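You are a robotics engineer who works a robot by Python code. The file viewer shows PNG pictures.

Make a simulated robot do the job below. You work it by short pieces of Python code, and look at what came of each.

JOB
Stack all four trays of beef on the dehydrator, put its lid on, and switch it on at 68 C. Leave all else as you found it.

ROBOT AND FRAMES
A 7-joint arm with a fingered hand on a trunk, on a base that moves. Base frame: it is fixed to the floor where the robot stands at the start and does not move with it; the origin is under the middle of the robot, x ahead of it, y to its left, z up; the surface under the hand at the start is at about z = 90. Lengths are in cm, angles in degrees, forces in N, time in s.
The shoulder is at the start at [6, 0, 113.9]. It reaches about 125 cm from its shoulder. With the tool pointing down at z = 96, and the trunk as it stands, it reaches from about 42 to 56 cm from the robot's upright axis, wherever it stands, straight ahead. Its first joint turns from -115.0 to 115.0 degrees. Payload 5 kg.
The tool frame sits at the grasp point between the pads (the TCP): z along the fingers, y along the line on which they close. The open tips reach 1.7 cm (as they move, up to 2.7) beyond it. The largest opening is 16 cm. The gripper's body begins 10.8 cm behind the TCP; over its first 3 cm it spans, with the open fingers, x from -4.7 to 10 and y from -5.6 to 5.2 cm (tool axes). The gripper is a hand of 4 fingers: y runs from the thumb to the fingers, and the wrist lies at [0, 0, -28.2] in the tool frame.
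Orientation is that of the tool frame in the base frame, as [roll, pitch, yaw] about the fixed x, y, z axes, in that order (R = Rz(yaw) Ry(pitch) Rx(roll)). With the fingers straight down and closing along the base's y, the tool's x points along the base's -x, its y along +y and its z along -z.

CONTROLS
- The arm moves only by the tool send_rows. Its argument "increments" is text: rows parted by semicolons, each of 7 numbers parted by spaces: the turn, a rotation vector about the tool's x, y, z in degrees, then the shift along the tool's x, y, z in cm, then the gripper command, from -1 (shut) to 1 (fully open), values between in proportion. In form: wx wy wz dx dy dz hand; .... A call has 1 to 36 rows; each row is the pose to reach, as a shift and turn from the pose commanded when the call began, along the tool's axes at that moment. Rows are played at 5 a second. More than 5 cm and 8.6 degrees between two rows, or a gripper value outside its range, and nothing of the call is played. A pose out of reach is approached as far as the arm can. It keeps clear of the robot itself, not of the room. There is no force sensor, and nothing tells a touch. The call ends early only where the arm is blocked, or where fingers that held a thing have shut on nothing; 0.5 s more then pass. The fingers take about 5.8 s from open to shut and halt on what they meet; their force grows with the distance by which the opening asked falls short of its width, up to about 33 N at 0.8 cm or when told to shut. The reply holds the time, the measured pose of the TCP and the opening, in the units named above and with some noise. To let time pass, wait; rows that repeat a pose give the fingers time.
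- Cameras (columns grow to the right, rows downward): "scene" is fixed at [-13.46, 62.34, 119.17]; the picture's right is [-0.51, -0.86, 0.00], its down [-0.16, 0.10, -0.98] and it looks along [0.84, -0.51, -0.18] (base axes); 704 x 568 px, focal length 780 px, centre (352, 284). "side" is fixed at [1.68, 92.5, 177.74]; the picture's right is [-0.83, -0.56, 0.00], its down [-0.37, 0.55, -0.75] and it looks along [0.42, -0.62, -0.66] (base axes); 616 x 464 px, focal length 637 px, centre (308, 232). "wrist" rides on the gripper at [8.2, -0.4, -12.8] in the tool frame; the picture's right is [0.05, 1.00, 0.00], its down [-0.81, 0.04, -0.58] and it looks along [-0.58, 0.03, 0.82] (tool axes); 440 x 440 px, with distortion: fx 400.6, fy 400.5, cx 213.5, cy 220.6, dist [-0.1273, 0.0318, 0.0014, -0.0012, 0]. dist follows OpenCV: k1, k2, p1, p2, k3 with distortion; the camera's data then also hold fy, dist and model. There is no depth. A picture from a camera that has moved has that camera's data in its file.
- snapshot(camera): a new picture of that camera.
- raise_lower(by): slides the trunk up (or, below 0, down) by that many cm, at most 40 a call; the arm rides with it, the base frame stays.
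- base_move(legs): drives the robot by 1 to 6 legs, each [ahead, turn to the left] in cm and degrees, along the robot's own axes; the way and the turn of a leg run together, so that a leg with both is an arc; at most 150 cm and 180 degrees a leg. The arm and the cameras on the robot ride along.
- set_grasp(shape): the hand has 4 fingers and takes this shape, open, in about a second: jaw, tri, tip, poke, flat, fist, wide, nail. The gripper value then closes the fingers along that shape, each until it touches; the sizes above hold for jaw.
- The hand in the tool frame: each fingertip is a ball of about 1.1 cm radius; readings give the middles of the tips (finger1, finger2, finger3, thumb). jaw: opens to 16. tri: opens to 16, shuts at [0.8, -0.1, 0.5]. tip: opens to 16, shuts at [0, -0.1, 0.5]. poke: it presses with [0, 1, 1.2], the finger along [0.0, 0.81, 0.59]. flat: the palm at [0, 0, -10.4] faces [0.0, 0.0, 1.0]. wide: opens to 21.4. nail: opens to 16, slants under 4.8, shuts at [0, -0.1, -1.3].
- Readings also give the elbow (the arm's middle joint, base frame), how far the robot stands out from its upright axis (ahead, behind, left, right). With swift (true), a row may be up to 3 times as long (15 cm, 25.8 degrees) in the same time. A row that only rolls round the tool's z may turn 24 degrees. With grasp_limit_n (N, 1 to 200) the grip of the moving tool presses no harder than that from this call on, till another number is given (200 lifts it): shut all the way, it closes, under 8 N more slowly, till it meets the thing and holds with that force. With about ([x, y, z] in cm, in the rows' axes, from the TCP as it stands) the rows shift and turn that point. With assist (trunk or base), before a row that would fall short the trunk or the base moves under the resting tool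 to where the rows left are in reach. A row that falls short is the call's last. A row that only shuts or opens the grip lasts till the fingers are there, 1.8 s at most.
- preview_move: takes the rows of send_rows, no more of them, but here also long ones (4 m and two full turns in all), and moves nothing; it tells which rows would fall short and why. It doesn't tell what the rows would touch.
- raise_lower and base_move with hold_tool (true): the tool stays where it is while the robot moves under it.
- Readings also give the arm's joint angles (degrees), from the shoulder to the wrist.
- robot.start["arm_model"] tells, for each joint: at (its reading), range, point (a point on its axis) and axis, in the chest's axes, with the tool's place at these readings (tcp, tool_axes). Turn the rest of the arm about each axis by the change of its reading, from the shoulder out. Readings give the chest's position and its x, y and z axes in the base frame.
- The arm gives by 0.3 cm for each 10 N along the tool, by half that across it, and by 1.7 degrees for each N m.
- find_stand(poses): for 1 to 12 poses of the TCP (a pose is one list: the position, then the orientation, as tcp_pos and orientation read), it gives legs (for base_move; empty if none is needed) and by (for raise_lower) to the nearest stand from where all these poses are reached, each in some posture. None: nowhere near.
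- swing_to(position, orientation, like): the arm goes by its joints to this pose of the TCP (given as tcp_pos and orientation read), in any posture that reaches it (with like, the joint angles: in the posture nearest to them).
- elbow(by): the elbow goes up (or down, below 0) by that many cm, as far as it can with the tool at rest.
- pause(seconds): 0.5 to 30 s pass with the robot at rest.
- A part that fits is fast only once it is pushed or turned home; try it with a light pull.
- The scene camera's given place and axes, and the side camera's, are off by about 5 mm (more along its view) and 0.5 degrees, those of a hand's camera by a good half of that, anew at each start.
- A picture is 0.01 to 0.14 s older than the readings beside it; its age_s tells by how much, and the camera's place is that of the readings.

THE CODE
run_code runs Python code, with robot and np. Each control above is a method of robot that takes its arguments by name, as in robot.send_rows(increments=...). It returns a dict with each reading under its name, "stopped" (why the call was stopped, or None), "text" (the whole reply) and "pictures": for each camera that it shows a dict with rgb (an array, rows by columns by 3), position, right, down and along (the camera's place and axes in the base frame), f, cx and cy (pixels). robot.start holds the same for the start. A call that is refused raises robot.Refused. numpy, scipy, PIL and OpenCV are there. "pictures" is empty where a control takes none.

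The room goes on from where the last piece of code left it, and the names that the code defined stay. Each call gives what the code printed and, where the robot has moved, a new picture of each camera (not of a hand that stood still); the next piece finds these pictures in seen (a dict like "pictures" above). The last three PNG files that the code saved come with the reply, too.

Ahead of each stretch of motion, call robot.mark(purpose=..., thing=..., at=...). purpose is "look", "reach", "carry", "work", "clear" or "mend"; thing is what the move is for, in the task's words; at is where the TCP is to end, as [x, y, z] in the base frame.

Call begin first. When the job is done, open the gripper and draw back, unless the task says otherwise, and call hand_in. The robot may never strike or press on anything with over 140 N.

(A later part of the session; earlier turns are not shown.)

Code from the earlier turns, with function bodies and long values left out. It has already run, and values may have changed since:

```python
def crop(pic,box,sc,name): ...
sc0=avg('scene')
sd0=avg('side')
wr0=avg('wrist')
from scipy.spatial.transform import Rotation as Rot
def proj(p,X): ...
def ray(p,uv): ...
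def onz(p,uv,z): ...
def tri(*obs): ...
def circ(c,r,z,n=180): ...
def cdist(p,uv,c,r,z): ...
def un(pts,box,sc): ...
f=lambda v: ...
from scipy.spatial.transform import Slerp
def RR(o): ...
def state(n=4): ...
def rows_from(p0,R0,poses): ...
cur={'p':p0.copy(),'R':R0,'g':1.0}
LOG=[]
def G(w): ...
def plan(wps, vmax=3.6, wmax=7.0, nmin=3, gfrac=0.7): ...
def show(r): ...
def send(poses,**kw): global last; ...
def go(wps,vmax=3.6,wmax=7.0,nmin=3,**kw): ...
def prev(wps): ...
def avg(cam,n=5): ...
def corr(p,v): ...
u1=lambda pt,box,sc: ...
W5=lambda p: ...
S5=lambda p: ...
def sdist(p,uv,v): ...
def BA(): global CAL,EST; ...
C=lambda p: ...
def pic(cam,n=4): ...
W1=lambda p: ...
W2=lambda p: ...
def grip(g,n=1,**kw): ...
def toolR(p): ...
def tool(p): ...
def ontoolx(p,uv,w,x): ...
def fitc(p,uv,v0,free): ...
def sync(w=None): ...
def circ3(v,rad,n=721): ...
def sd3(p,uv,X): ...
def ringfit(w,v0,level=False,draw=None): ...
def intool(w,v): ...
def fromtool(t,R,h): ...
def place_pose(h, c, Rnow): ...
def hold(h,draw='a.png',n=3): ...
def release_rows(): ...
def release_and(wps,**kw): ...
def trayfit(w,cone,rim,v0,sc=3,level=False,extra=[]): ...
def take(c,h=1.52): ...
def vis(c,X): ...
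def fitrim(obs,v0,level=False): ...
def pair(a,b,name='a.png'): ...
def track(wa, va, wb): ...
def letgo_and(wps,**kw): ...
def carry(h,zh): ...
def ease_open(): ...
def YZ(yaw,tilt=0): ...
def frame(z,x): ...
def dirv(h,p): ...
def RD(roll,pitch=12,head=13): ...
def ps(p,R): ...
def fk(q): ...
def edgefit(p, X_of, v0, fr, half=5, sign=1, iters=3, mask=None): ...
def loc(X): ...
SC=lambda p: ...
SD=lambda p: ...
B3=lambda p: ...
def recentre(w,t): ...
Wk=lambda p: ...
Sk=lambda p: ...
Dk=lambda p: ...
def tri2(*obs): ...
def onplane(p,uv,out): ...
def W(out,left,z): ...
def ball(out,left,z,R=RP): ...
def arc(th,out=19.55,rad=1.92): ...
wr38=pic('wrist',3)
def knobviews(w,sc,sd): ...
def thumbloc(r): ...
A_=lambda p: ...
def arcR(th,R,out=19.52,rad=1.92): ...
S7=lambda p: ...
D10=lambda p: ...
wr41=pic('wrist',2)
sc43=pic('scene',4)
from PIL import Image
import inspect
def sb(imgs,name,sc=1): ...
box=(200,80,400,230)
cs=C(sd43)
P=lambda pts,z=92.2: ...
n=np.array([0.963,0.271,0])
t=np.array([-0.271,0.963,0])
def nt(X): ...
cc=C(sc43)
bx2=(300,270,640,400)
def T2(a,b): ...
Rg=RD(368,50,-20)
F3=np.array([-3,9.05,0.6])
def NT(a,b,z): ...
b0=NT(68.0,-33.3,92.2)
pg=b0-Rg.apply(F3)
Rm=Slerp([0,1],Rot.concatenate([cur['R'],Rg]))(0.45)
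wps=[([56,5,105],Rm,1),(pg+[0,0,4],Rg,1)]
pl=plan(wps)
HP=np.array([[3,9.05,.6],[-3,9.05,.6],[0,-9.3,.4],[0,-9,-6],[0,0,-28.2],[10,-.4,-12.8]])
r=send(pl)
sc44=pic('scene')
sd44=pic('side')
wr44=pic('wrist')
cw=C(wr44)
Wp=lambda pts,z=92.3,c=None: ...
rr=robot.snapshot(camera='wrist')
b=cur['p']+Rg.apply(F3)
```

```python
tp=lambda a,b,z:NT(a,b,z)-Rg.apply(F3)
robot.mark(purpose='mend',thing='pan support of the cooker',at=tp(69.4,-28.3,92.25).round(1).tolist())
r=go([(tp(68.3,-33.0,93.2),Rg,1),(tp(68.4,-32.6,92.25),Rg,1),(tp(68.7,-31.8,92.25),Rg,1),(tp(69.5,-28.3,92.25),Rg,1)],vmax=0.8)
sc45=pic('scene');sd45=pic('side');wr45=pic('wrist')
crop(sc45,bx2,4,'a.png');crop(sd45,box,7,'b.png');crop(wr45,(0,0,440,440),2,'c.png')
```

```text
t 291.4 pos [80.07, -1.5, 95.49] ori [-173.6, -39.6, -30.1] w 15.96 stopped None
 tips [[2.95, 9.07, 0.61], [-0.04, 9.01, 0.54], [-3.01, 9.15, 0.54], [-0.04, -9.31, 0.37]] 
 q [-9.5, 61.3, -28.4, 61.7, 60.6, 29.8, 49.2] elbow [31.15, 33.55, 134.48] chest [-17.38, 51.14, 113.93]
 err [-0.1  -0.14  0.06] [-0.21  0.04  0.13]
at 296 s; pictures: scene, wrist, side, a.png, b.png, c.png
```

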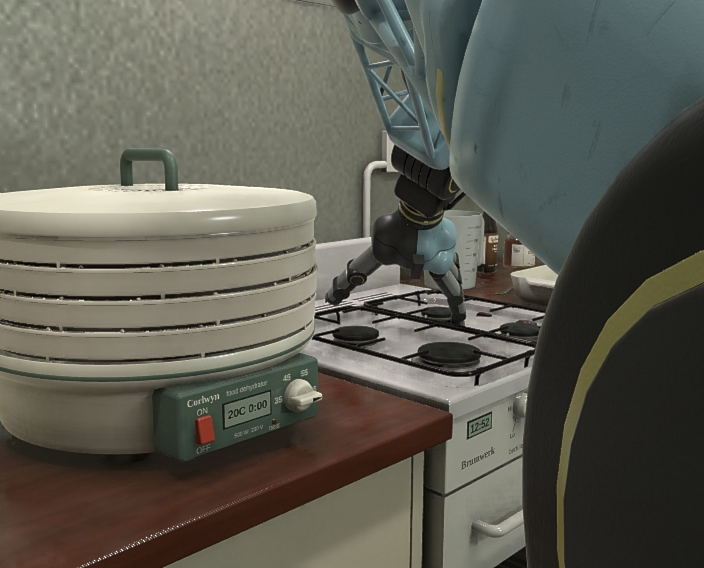

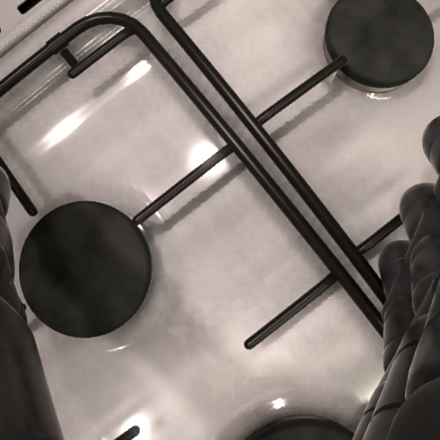

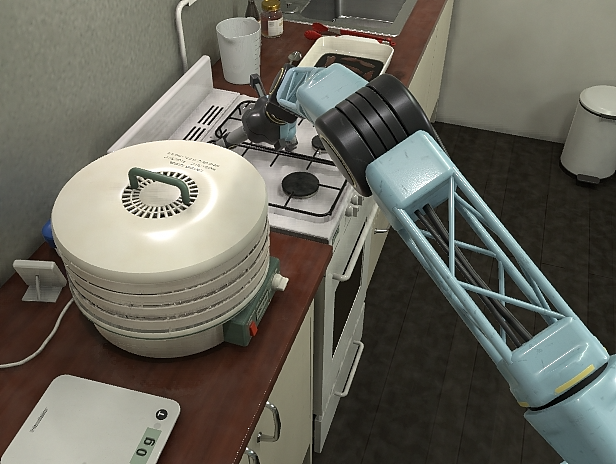

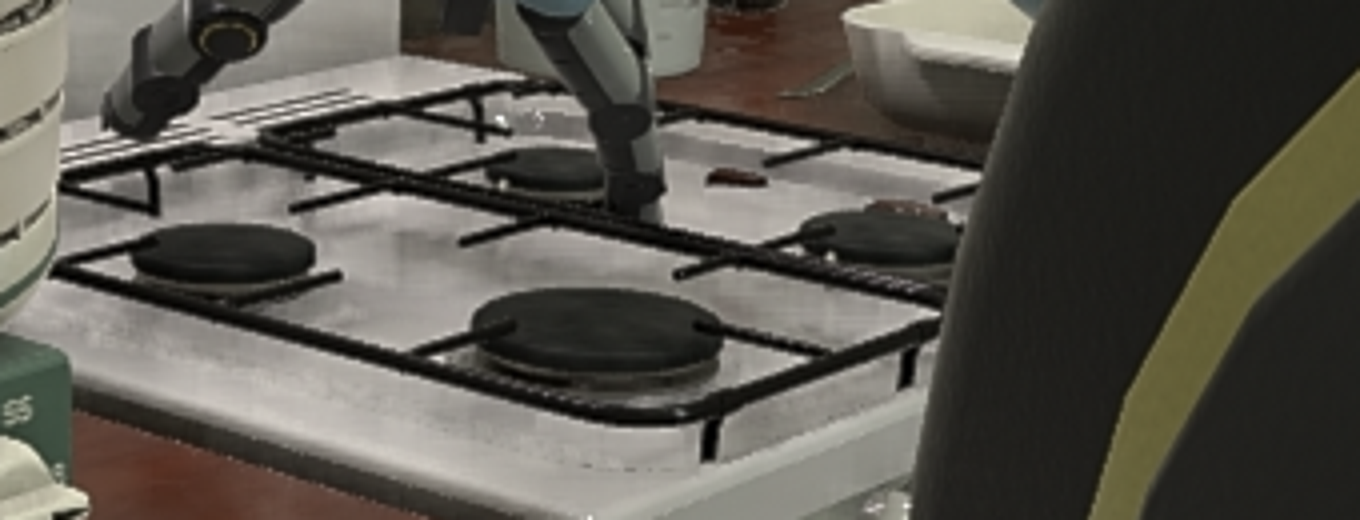

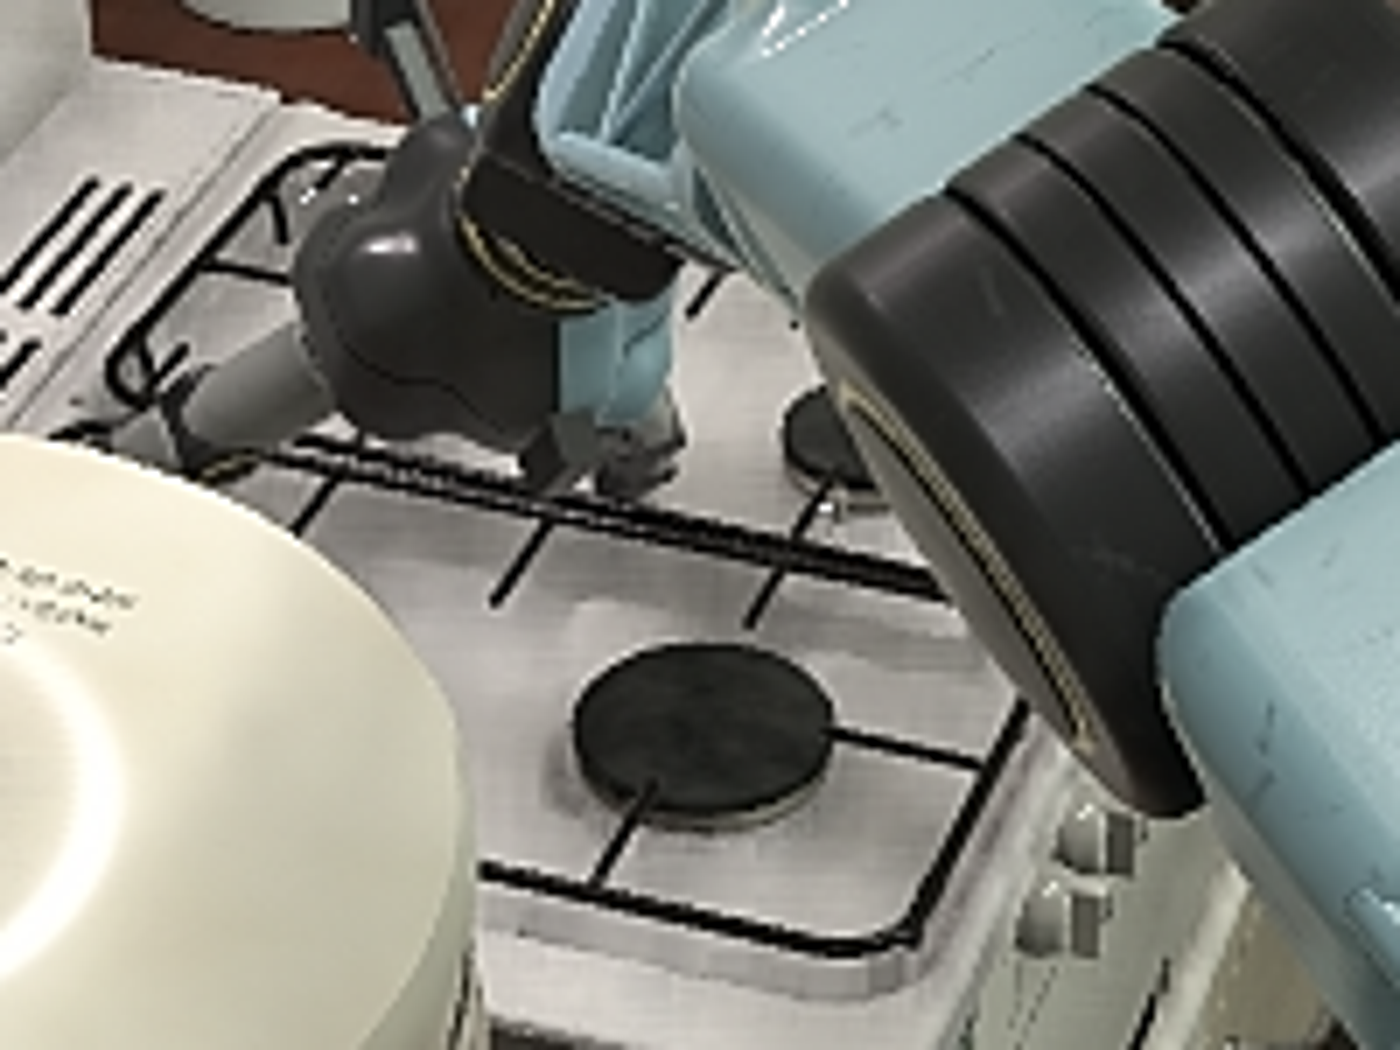

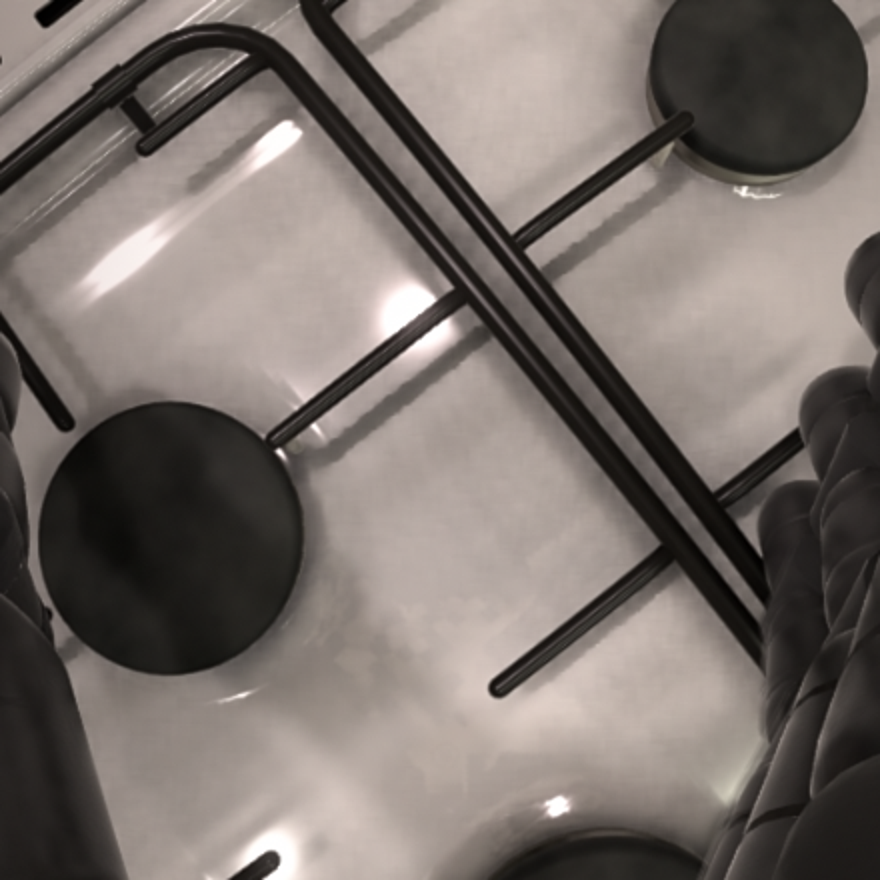

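```python
HP=np.array([[3,9.05,.6],[-3,9.05,.6],[0,-9.3,.4],[0,-9,-5],[-3,8,-6],[-5,0,-13],[-4,0,-20],[-4,0,-28.2],[10,-.4,-12.8]])
def clr(X):
    rr=np.linalg.norm(X[:,:2]-[65.5,39.3],axis=1)
    d1=np.hypot(np.maximum(rr-17.2,0),np.maximum(X[:,2]-114.4,0)); d2=np.hypot(np.maximum(rr-5.5,0),np.maximum(X[:,2]-118.5,0))
    return round(float(np.minimum(d1,d2).min()),1)
Rl=RD(360,6,20); pl_=np.array([60,62,123.])
wps=[(tp(69.3,-29.0,95.5),Rg,1),([74,-1,108],RD(366,42,-18),1),([64,11,122],RD(363,28,-10),1),([57,36,127],RD(360,15,5),1),(pl_,Rl,1)]
pl=plan(wps); print(len(pl),[clr(p+R.apply(HP)) for p,R,g in pl]); prev(pl)
```

```text
28 [16.3, 16.9, 17.5, 17.0, 15.5, 14.2, 12.6, 11.1, 9.8, 8.4, 8.0, 8.4, 9.3, 9.2, 8.1, 8.0, 8.3, 9.0, 9.5, 8.2, 6.2, 5.0, 4.4, 4.1, 5.1, 6.3, 5.7, 5.6]
every row is in reach
fingertips at the last pose, as now bent (base frame): [[63.8, 53.8, 125.9], [63.5, 53.7, 122.9], [63.4, 53.5, 119.9], [57.1, 70.8, 122.9]]
at 299 s; pictures: scene, wrist, side
```

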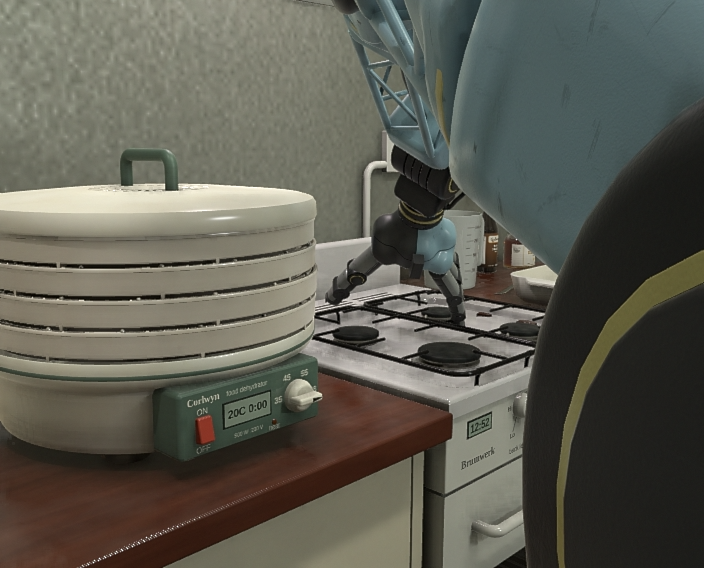

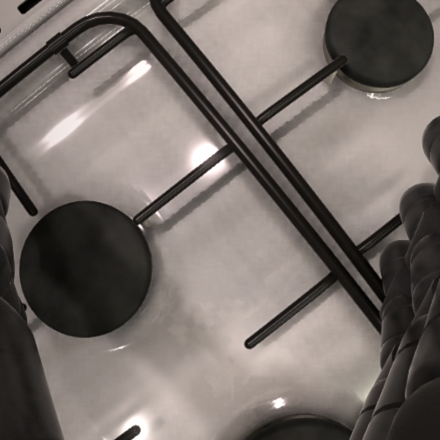

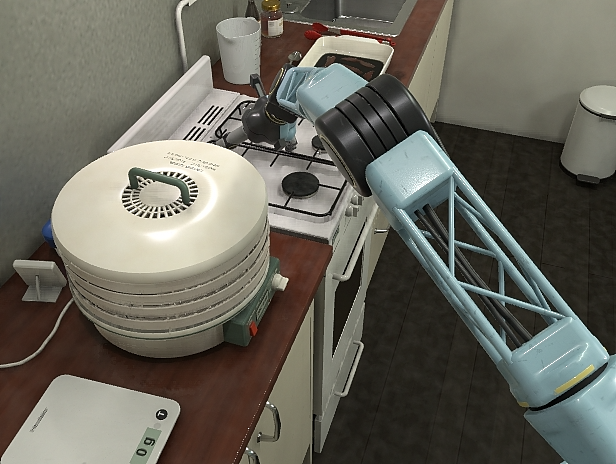

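```python
pl_=np.array([58,65,124.]); Rl=RD(360,5,17)
wps=[(tp(69.2,-29.0,95.5),Rg,1),([74,-1,108],RD(366,42,-18),1),([63,11,122],RD(363,28,-10),1),([55,38,128],RD(360,15,5),1),(pl_,Rl,1)]
pl=plan(wps); print(len(pl),min(clr(p+R.apply(HP)) for p,R,g in pl))
robot.mark(purpose='look',thing="dehydrator's cord and socket",at=pl_.tolist())
r=send(pl)
sc46=pic('scene');sd46=pic('side');wr46=pic('wrist')
crop(wr46,(0,0,440,440),3,'c.png')
```

```text
29 6.4
t 306.6 pos [57.88, 65.04, 123.83] ori [177.4, -84.8, 19.1] w 15.96 stopped None
 tips [[2.95, 9.07, 0.61], [-0.04, 9.01, 0.54], [-3.01, 9.15, 0.54], [-0.04, -9.31, 0.37]] 
 q [28.5, 39.4, 81.6, 134.0, 11.9, -52.3, 43.8] elbow [10.22, 24.71, 152.09] chest [-17.39, 51.15, 113.95]
 err [-0.12  0.04 -0.17] [-0.28  0.12 -0.49]
at 311 s; pictures: scene, wrist, side, c.png
```

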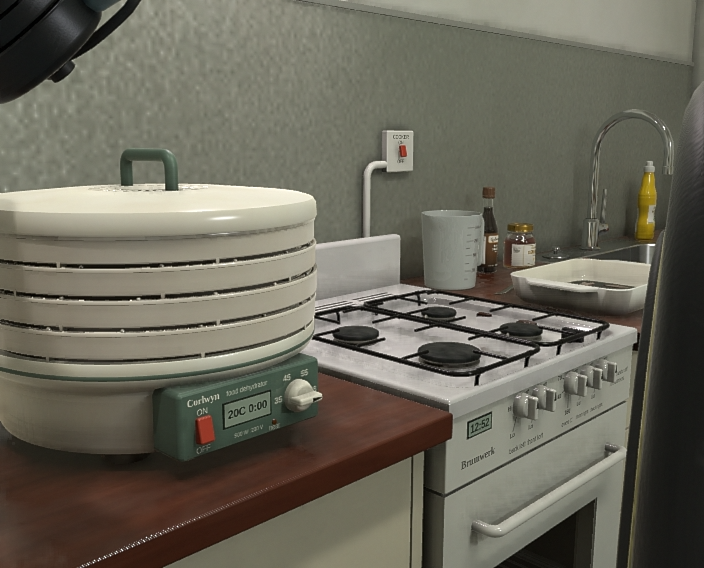

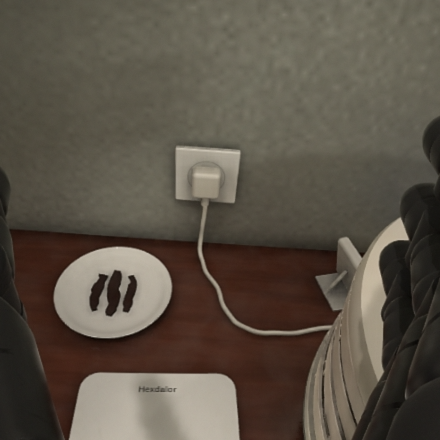

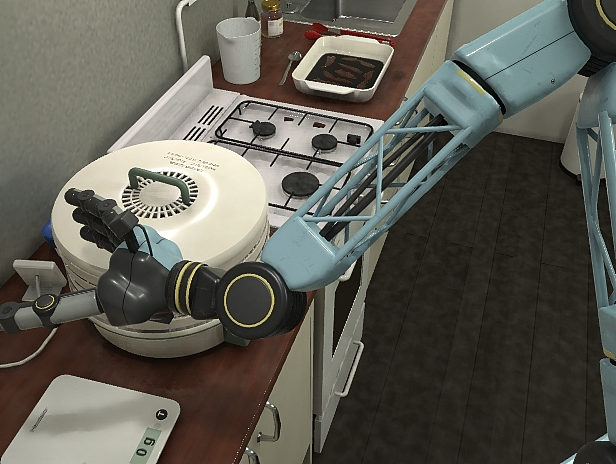

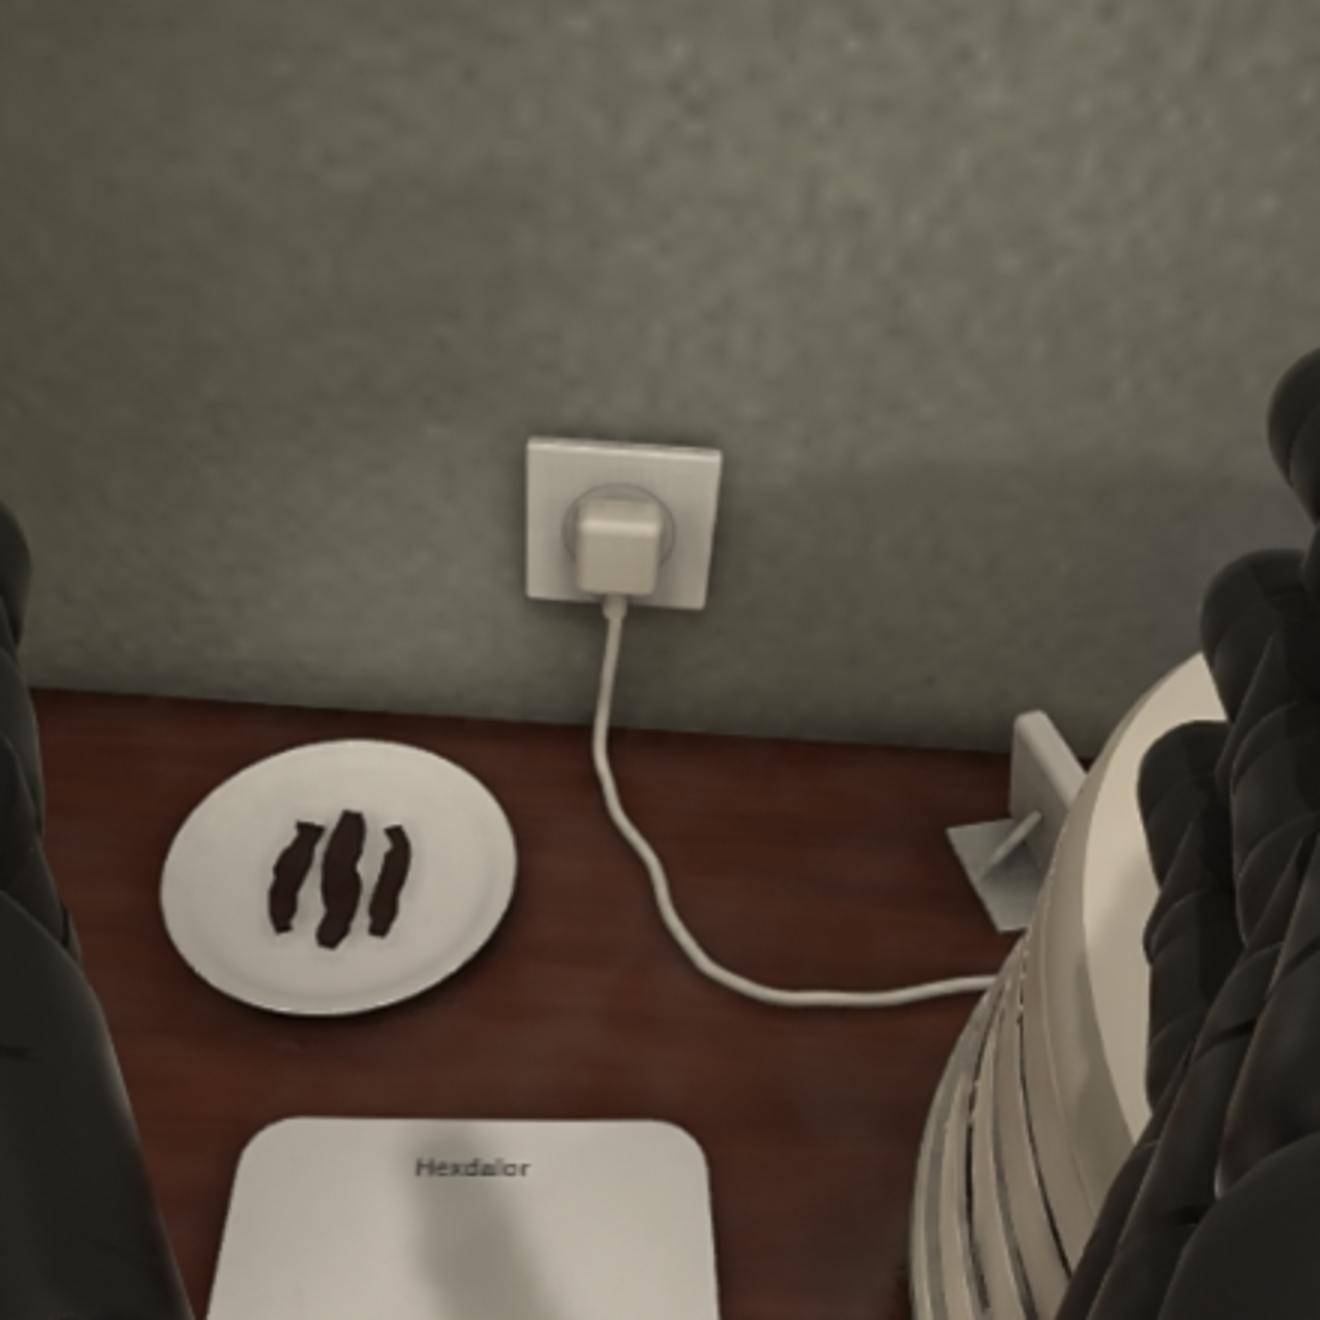

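```python
names=sorted([k for k,v in globals().items() if isinstance(v,dict) and 'rgb' in v and k[:2]=='wr'],key=lambda s:(len(s),s)); print(names)
from PIL import ImageDraw
o=Image.new('RGB',(220*8,220*((len(names)+7)//8)))
for i,k in enumerate(names):
    im=Image.fromarray(globals()[k]['rgb']).resize((220,220)); ImageDraw.Draw(im).text((3,3),k,fill=(255,255,0)); o.paste(im,(220*(i%8),220*(i//8)))
o.save('a.png')
crop(sd0,(0,170,330,400),4,'b.png'); crop(wr46,(160,130,260,230),9,'c.png')
```

```text
['wr0', 'wr1', 'wr2', 'wr3', 'wr4', 'wr5', 'wr6', 'wr7', 'wr8', 'wr9', 'wrA', 'wr10', 'wr11', 'wr12', 'wr13', 'wr14', 'wr15', 'wr16', 'wr17', 'wr18', 'wr19', 'wr20', 'wr21', 'wr22', 'wr23', 'wr24', 'wr25', 'wr26', 'wr27', 'wr28', 'wr29', 'wr30', 'wr31', 'wr32', 'wr33', 'wr34', 'wr35', 'wr36', 'wr37', 'wr38', 'wr39', 'wr40', 'wr41', 'wr42', 'wr43', 'wr44', 'wr45', 'wr46']
at 311 s; pictures: a.png, b.png, c.png
```

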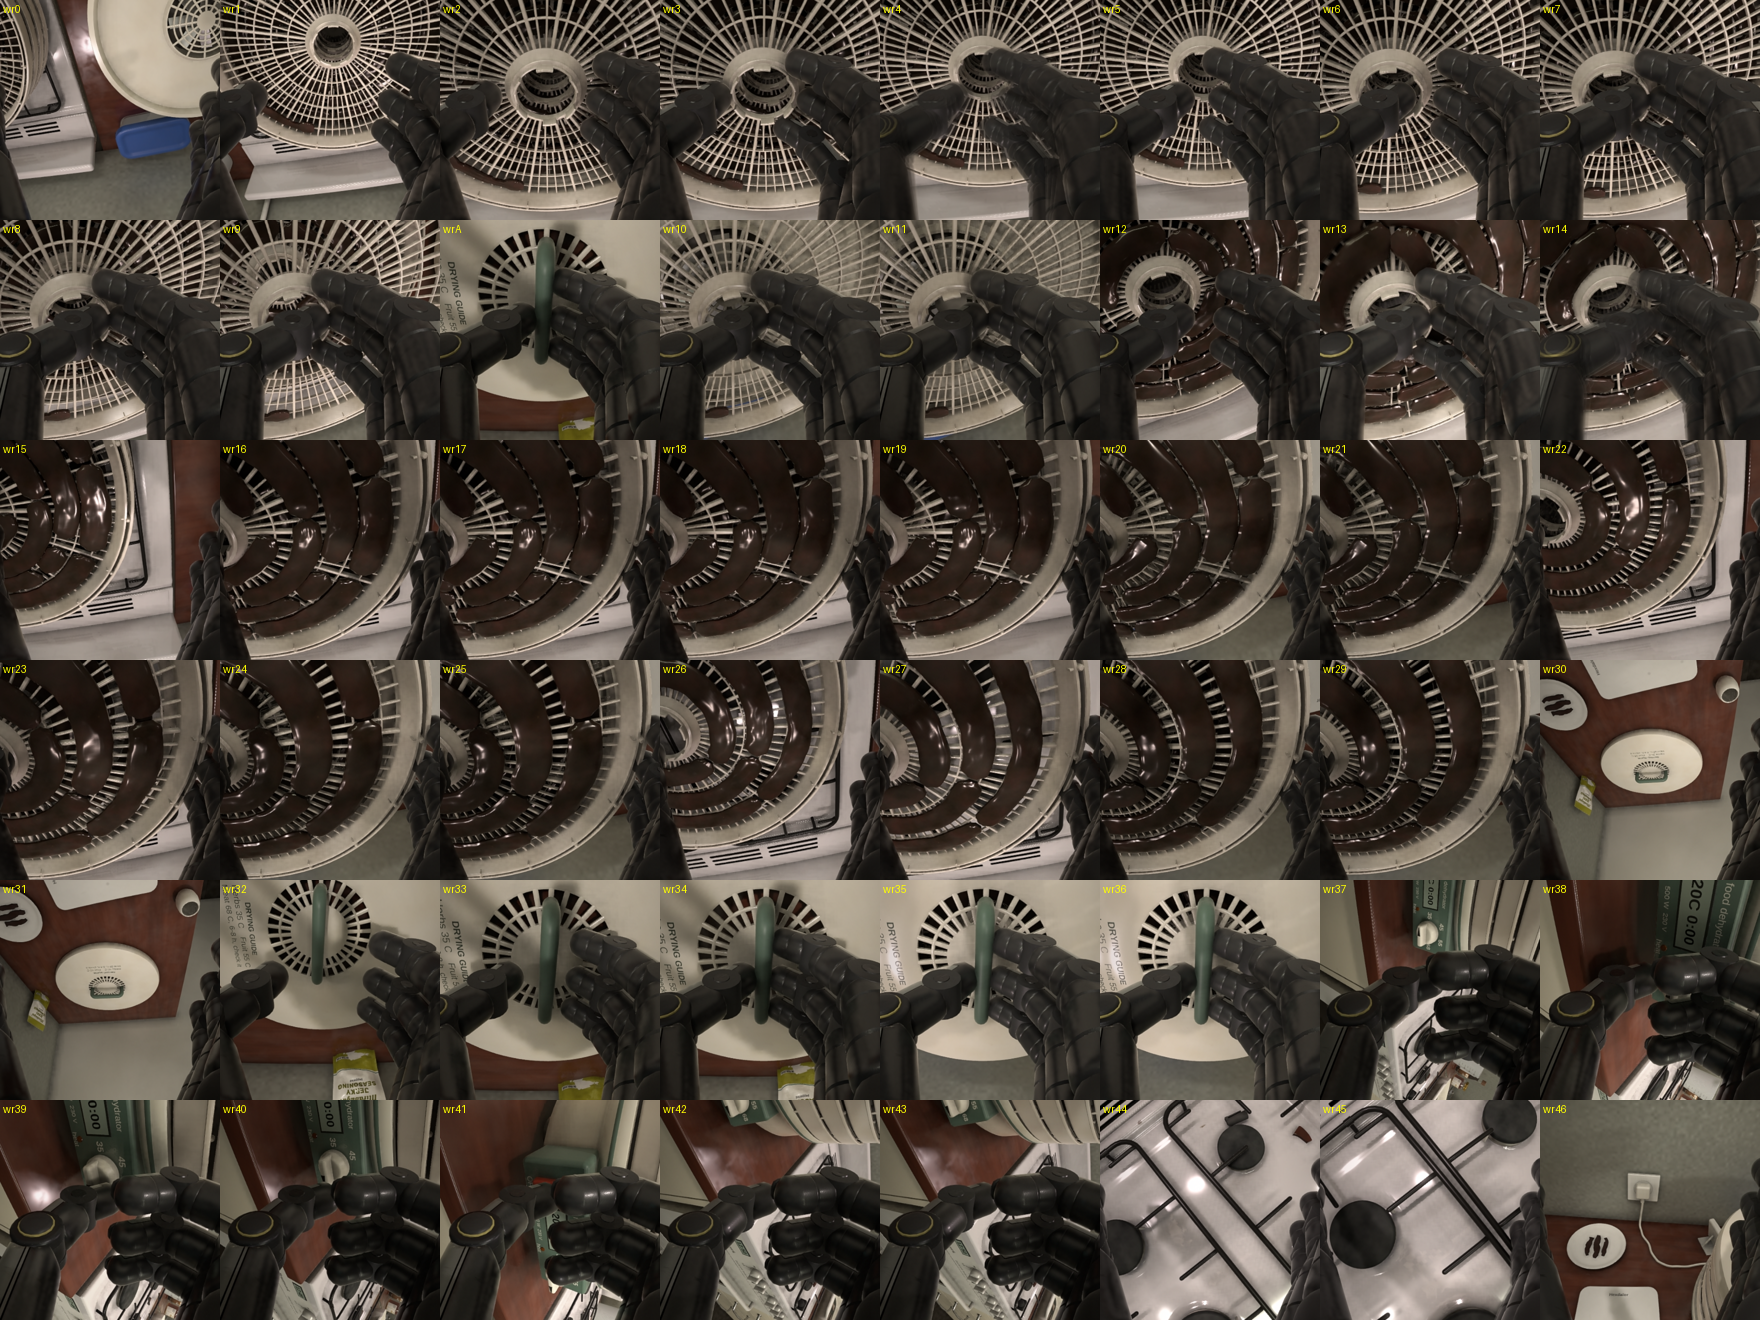

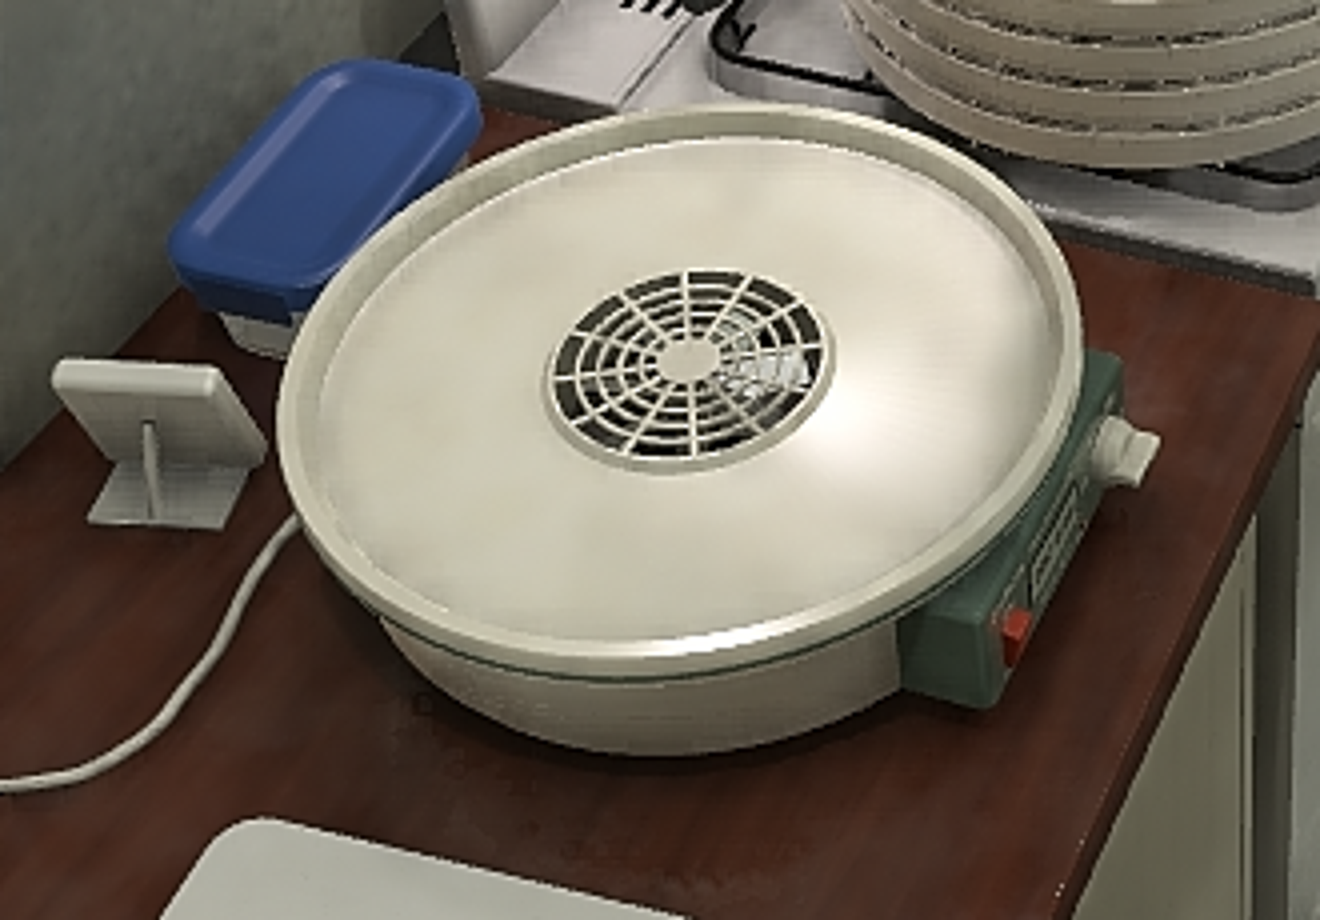

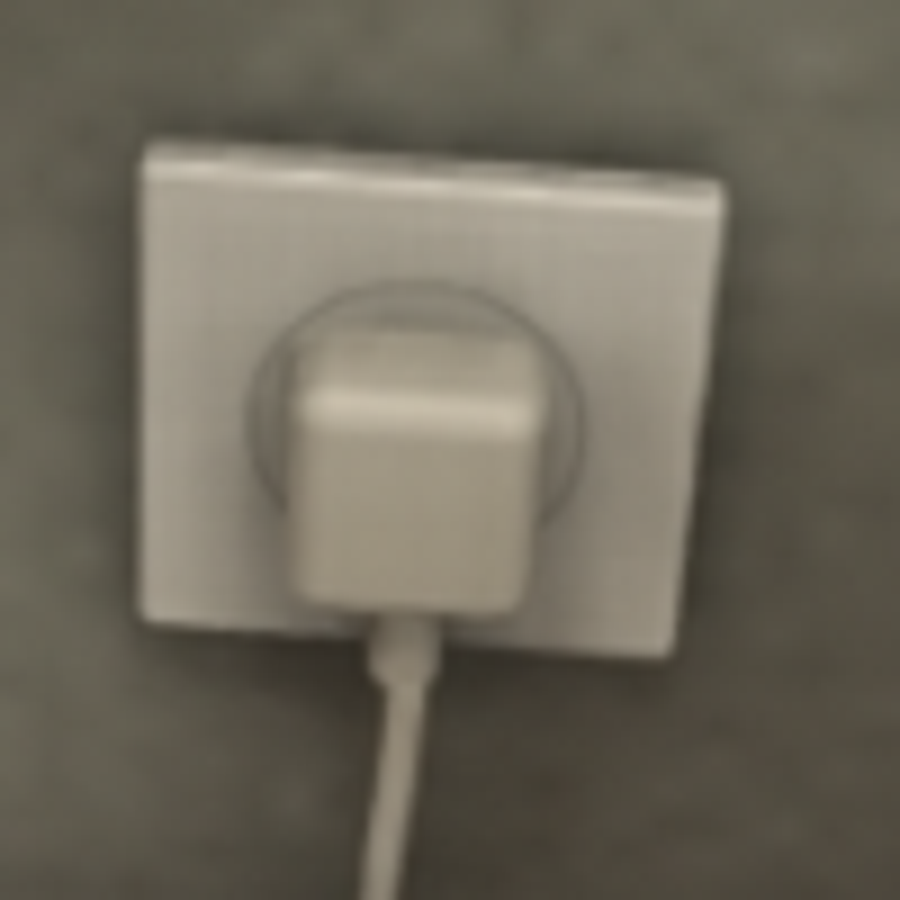

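```python
sc47=pic('scene',8); sd47=pic('side',8)
sb([sc0['rgb'][400:460,180:290],sc47['rgb'][400:460,180:290]],'a.png',8)
sb([sd0['rgb'][305:355,230:280],sd47['rgb'][305:355,230:280]],'b.png',16)
sb([wr41['rgb'],wr38['rgb']],'c.png',2)
print(sc0['rgb'][420:426,272:279].mean((0,1)),sc47['rgb'][419:425,271:278].mean((0,1)))
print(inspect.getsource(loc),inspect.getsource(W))
for r_ in LOG[-10:]: print(r_['time_s'],r_['tcp_pos'],r_['shape'],r_['stopped'],np.round(thumbloc(r_),2))
```

```text
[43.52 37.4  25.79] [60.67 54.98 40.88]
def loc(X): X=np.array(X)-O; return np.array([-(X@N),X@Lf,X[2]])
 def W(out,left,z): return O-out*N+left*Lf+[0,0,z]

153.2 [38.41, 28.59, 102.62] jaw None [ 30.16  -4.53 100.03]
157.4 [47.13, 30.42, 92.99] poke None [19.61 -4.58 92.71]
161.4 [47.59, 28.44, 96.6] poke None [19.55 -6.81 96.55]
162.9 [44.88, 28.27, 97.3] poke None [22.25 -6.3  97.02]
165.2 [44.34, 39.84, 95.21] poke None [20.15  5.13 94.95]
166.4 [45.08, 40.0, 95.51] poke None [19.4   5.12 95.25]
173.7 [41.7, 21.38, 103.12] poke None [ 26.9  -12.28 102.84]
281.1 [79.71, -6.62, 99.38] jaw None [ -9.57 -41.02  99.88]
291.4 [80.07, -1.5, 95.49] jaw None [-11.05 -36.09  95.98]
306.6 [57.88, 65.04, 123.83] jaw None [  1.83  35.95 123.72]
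at 319 s; pictures: a.png, b.png, c.png
```

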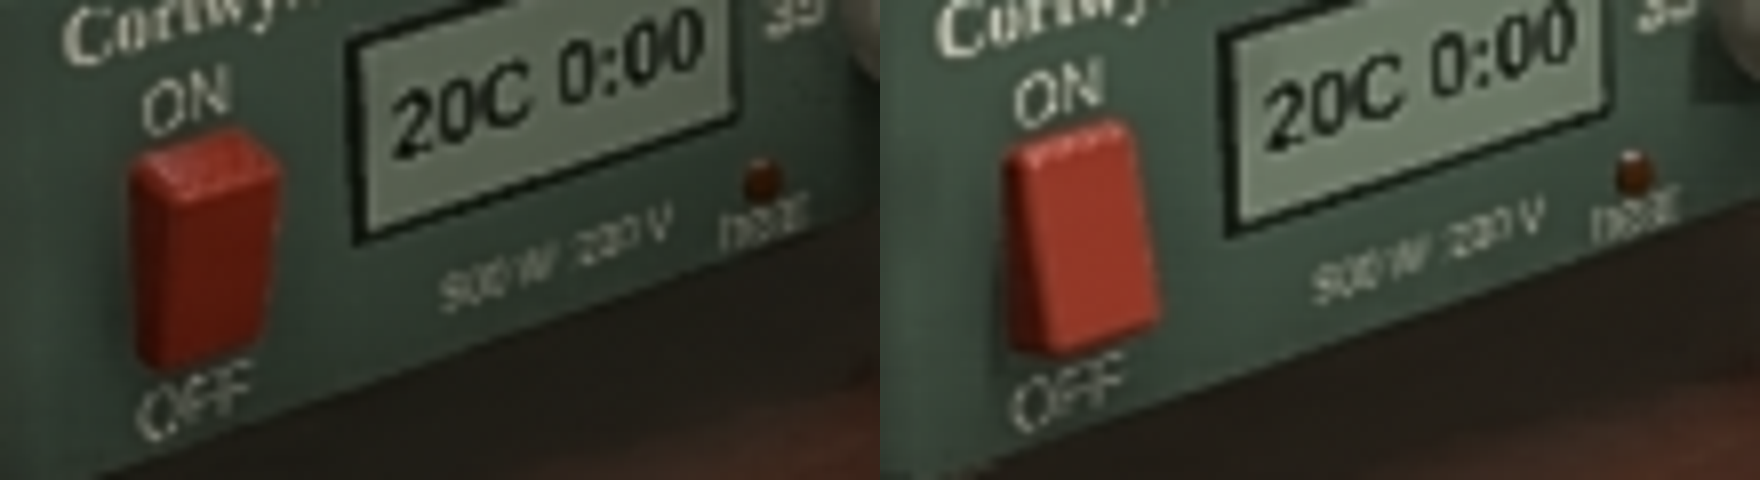

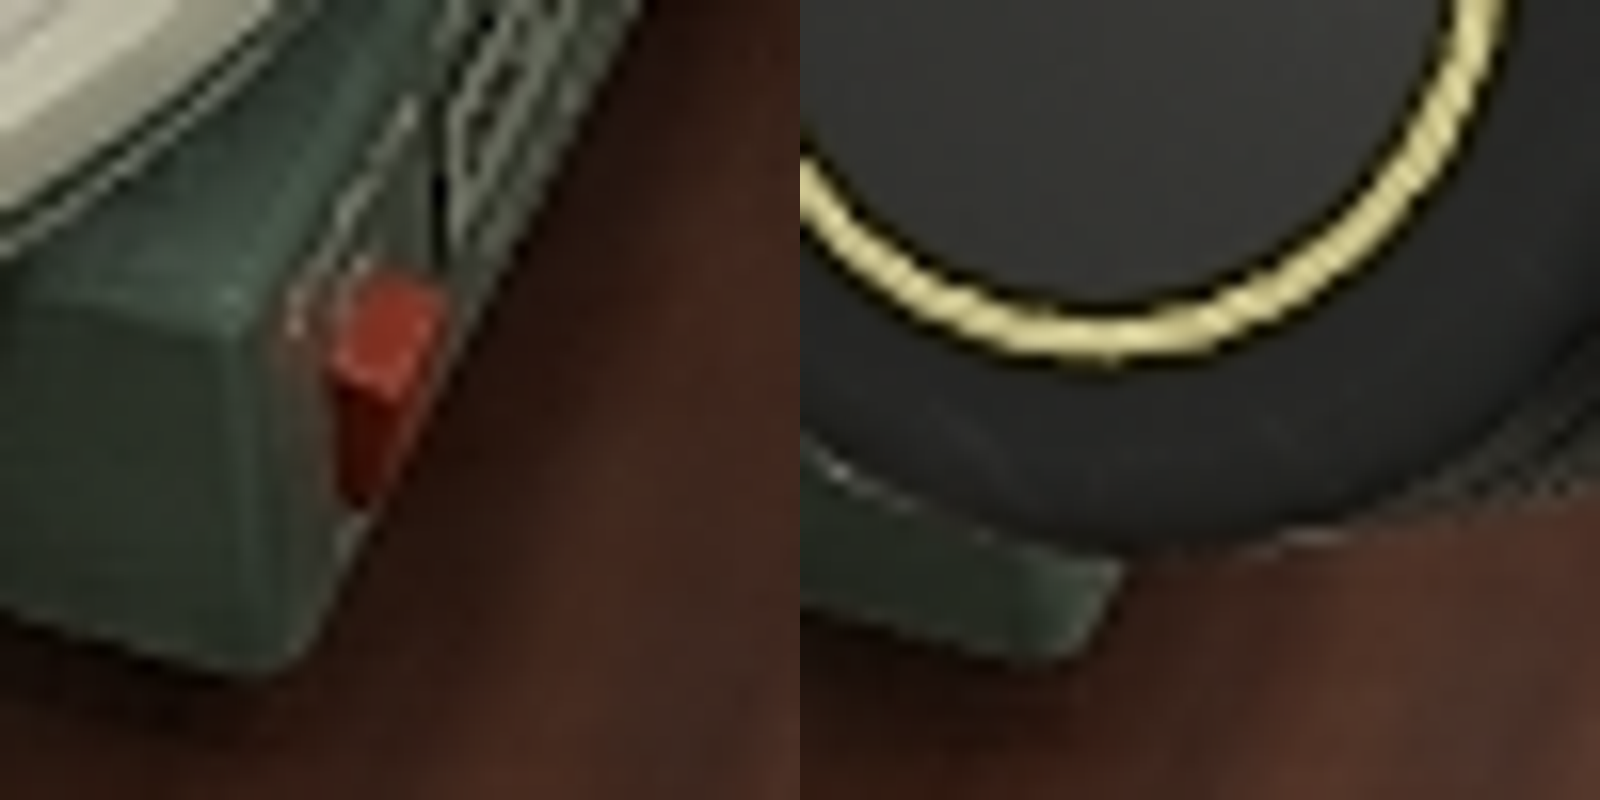

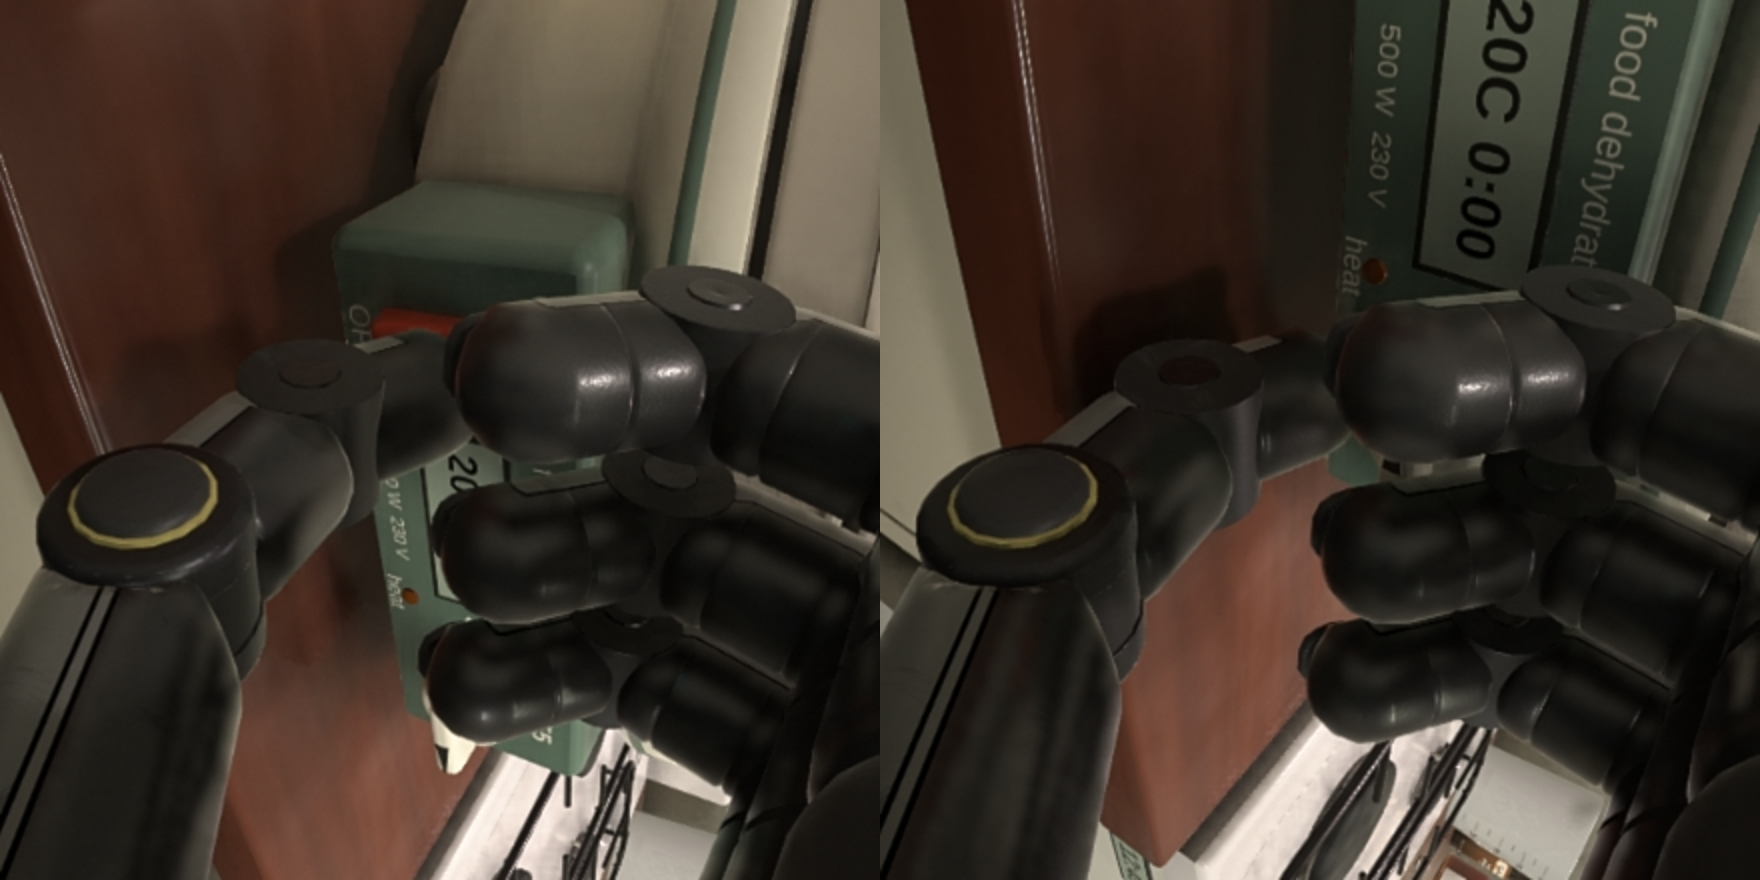

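```python
names=sorted([k for k,v in globals().items() if isinstance(v,dict) and 'rgb' in v and k[:2]=='sc'],key=lambda s:(len(s),s)); print(names)
sel=[k for k in names if k in ('sc0','sc10','sc20') or (k[2:].isdigit() and int(k[2:])>=31)]
o=Image.new('RGB',(420*4,300*((len(sel)+3)//4)))
for i,k in enumerate(sel):
    im=Image.fromarray(globals()[k]['rgb'][360:460,185:325]).resize((420,300),Image.BICUBIC); ImageDraw.Draw(im).text((3,3),k,fill=(255,255,0)); o.paste(im,(420*(i%4),300*(i//4)))
o.save('a.png')
sb([globals()[k]['rgb'][0:220,130:350] for k in ('wr37','wr39','wr40')]+[wr41['rgb'][180:400,130:350]],'b.png',2)
crop(wr0,(0,0,440,440),2,'c.png')
```

```text
['sc0', 'sc1', 'sc2', 'sc3', 'sc4', 'sc5', 'sc6', 'sc7', 'sc8', 'sc9', 'sc10', 'sc11', 'sc12', 'sc13', 'sc14', 'sc15', 'sc16', 'sc18', 'sc19', 'sc20', 'sc21', 'sc22', 'sc23', 'sc24', 'sc25', 'sc26', 'sc27', 'sc28', 'sc29', 'sc30', 'sc35', 'sc36', 'sc37', 'sc38', 'sc39', 'sc40', 'sc41', 'sc42', 'sc43', 'sc44', 'sc45', 'sc46', 'sc47']
at 319 s; pictures: a.png, b.png, c.png
```

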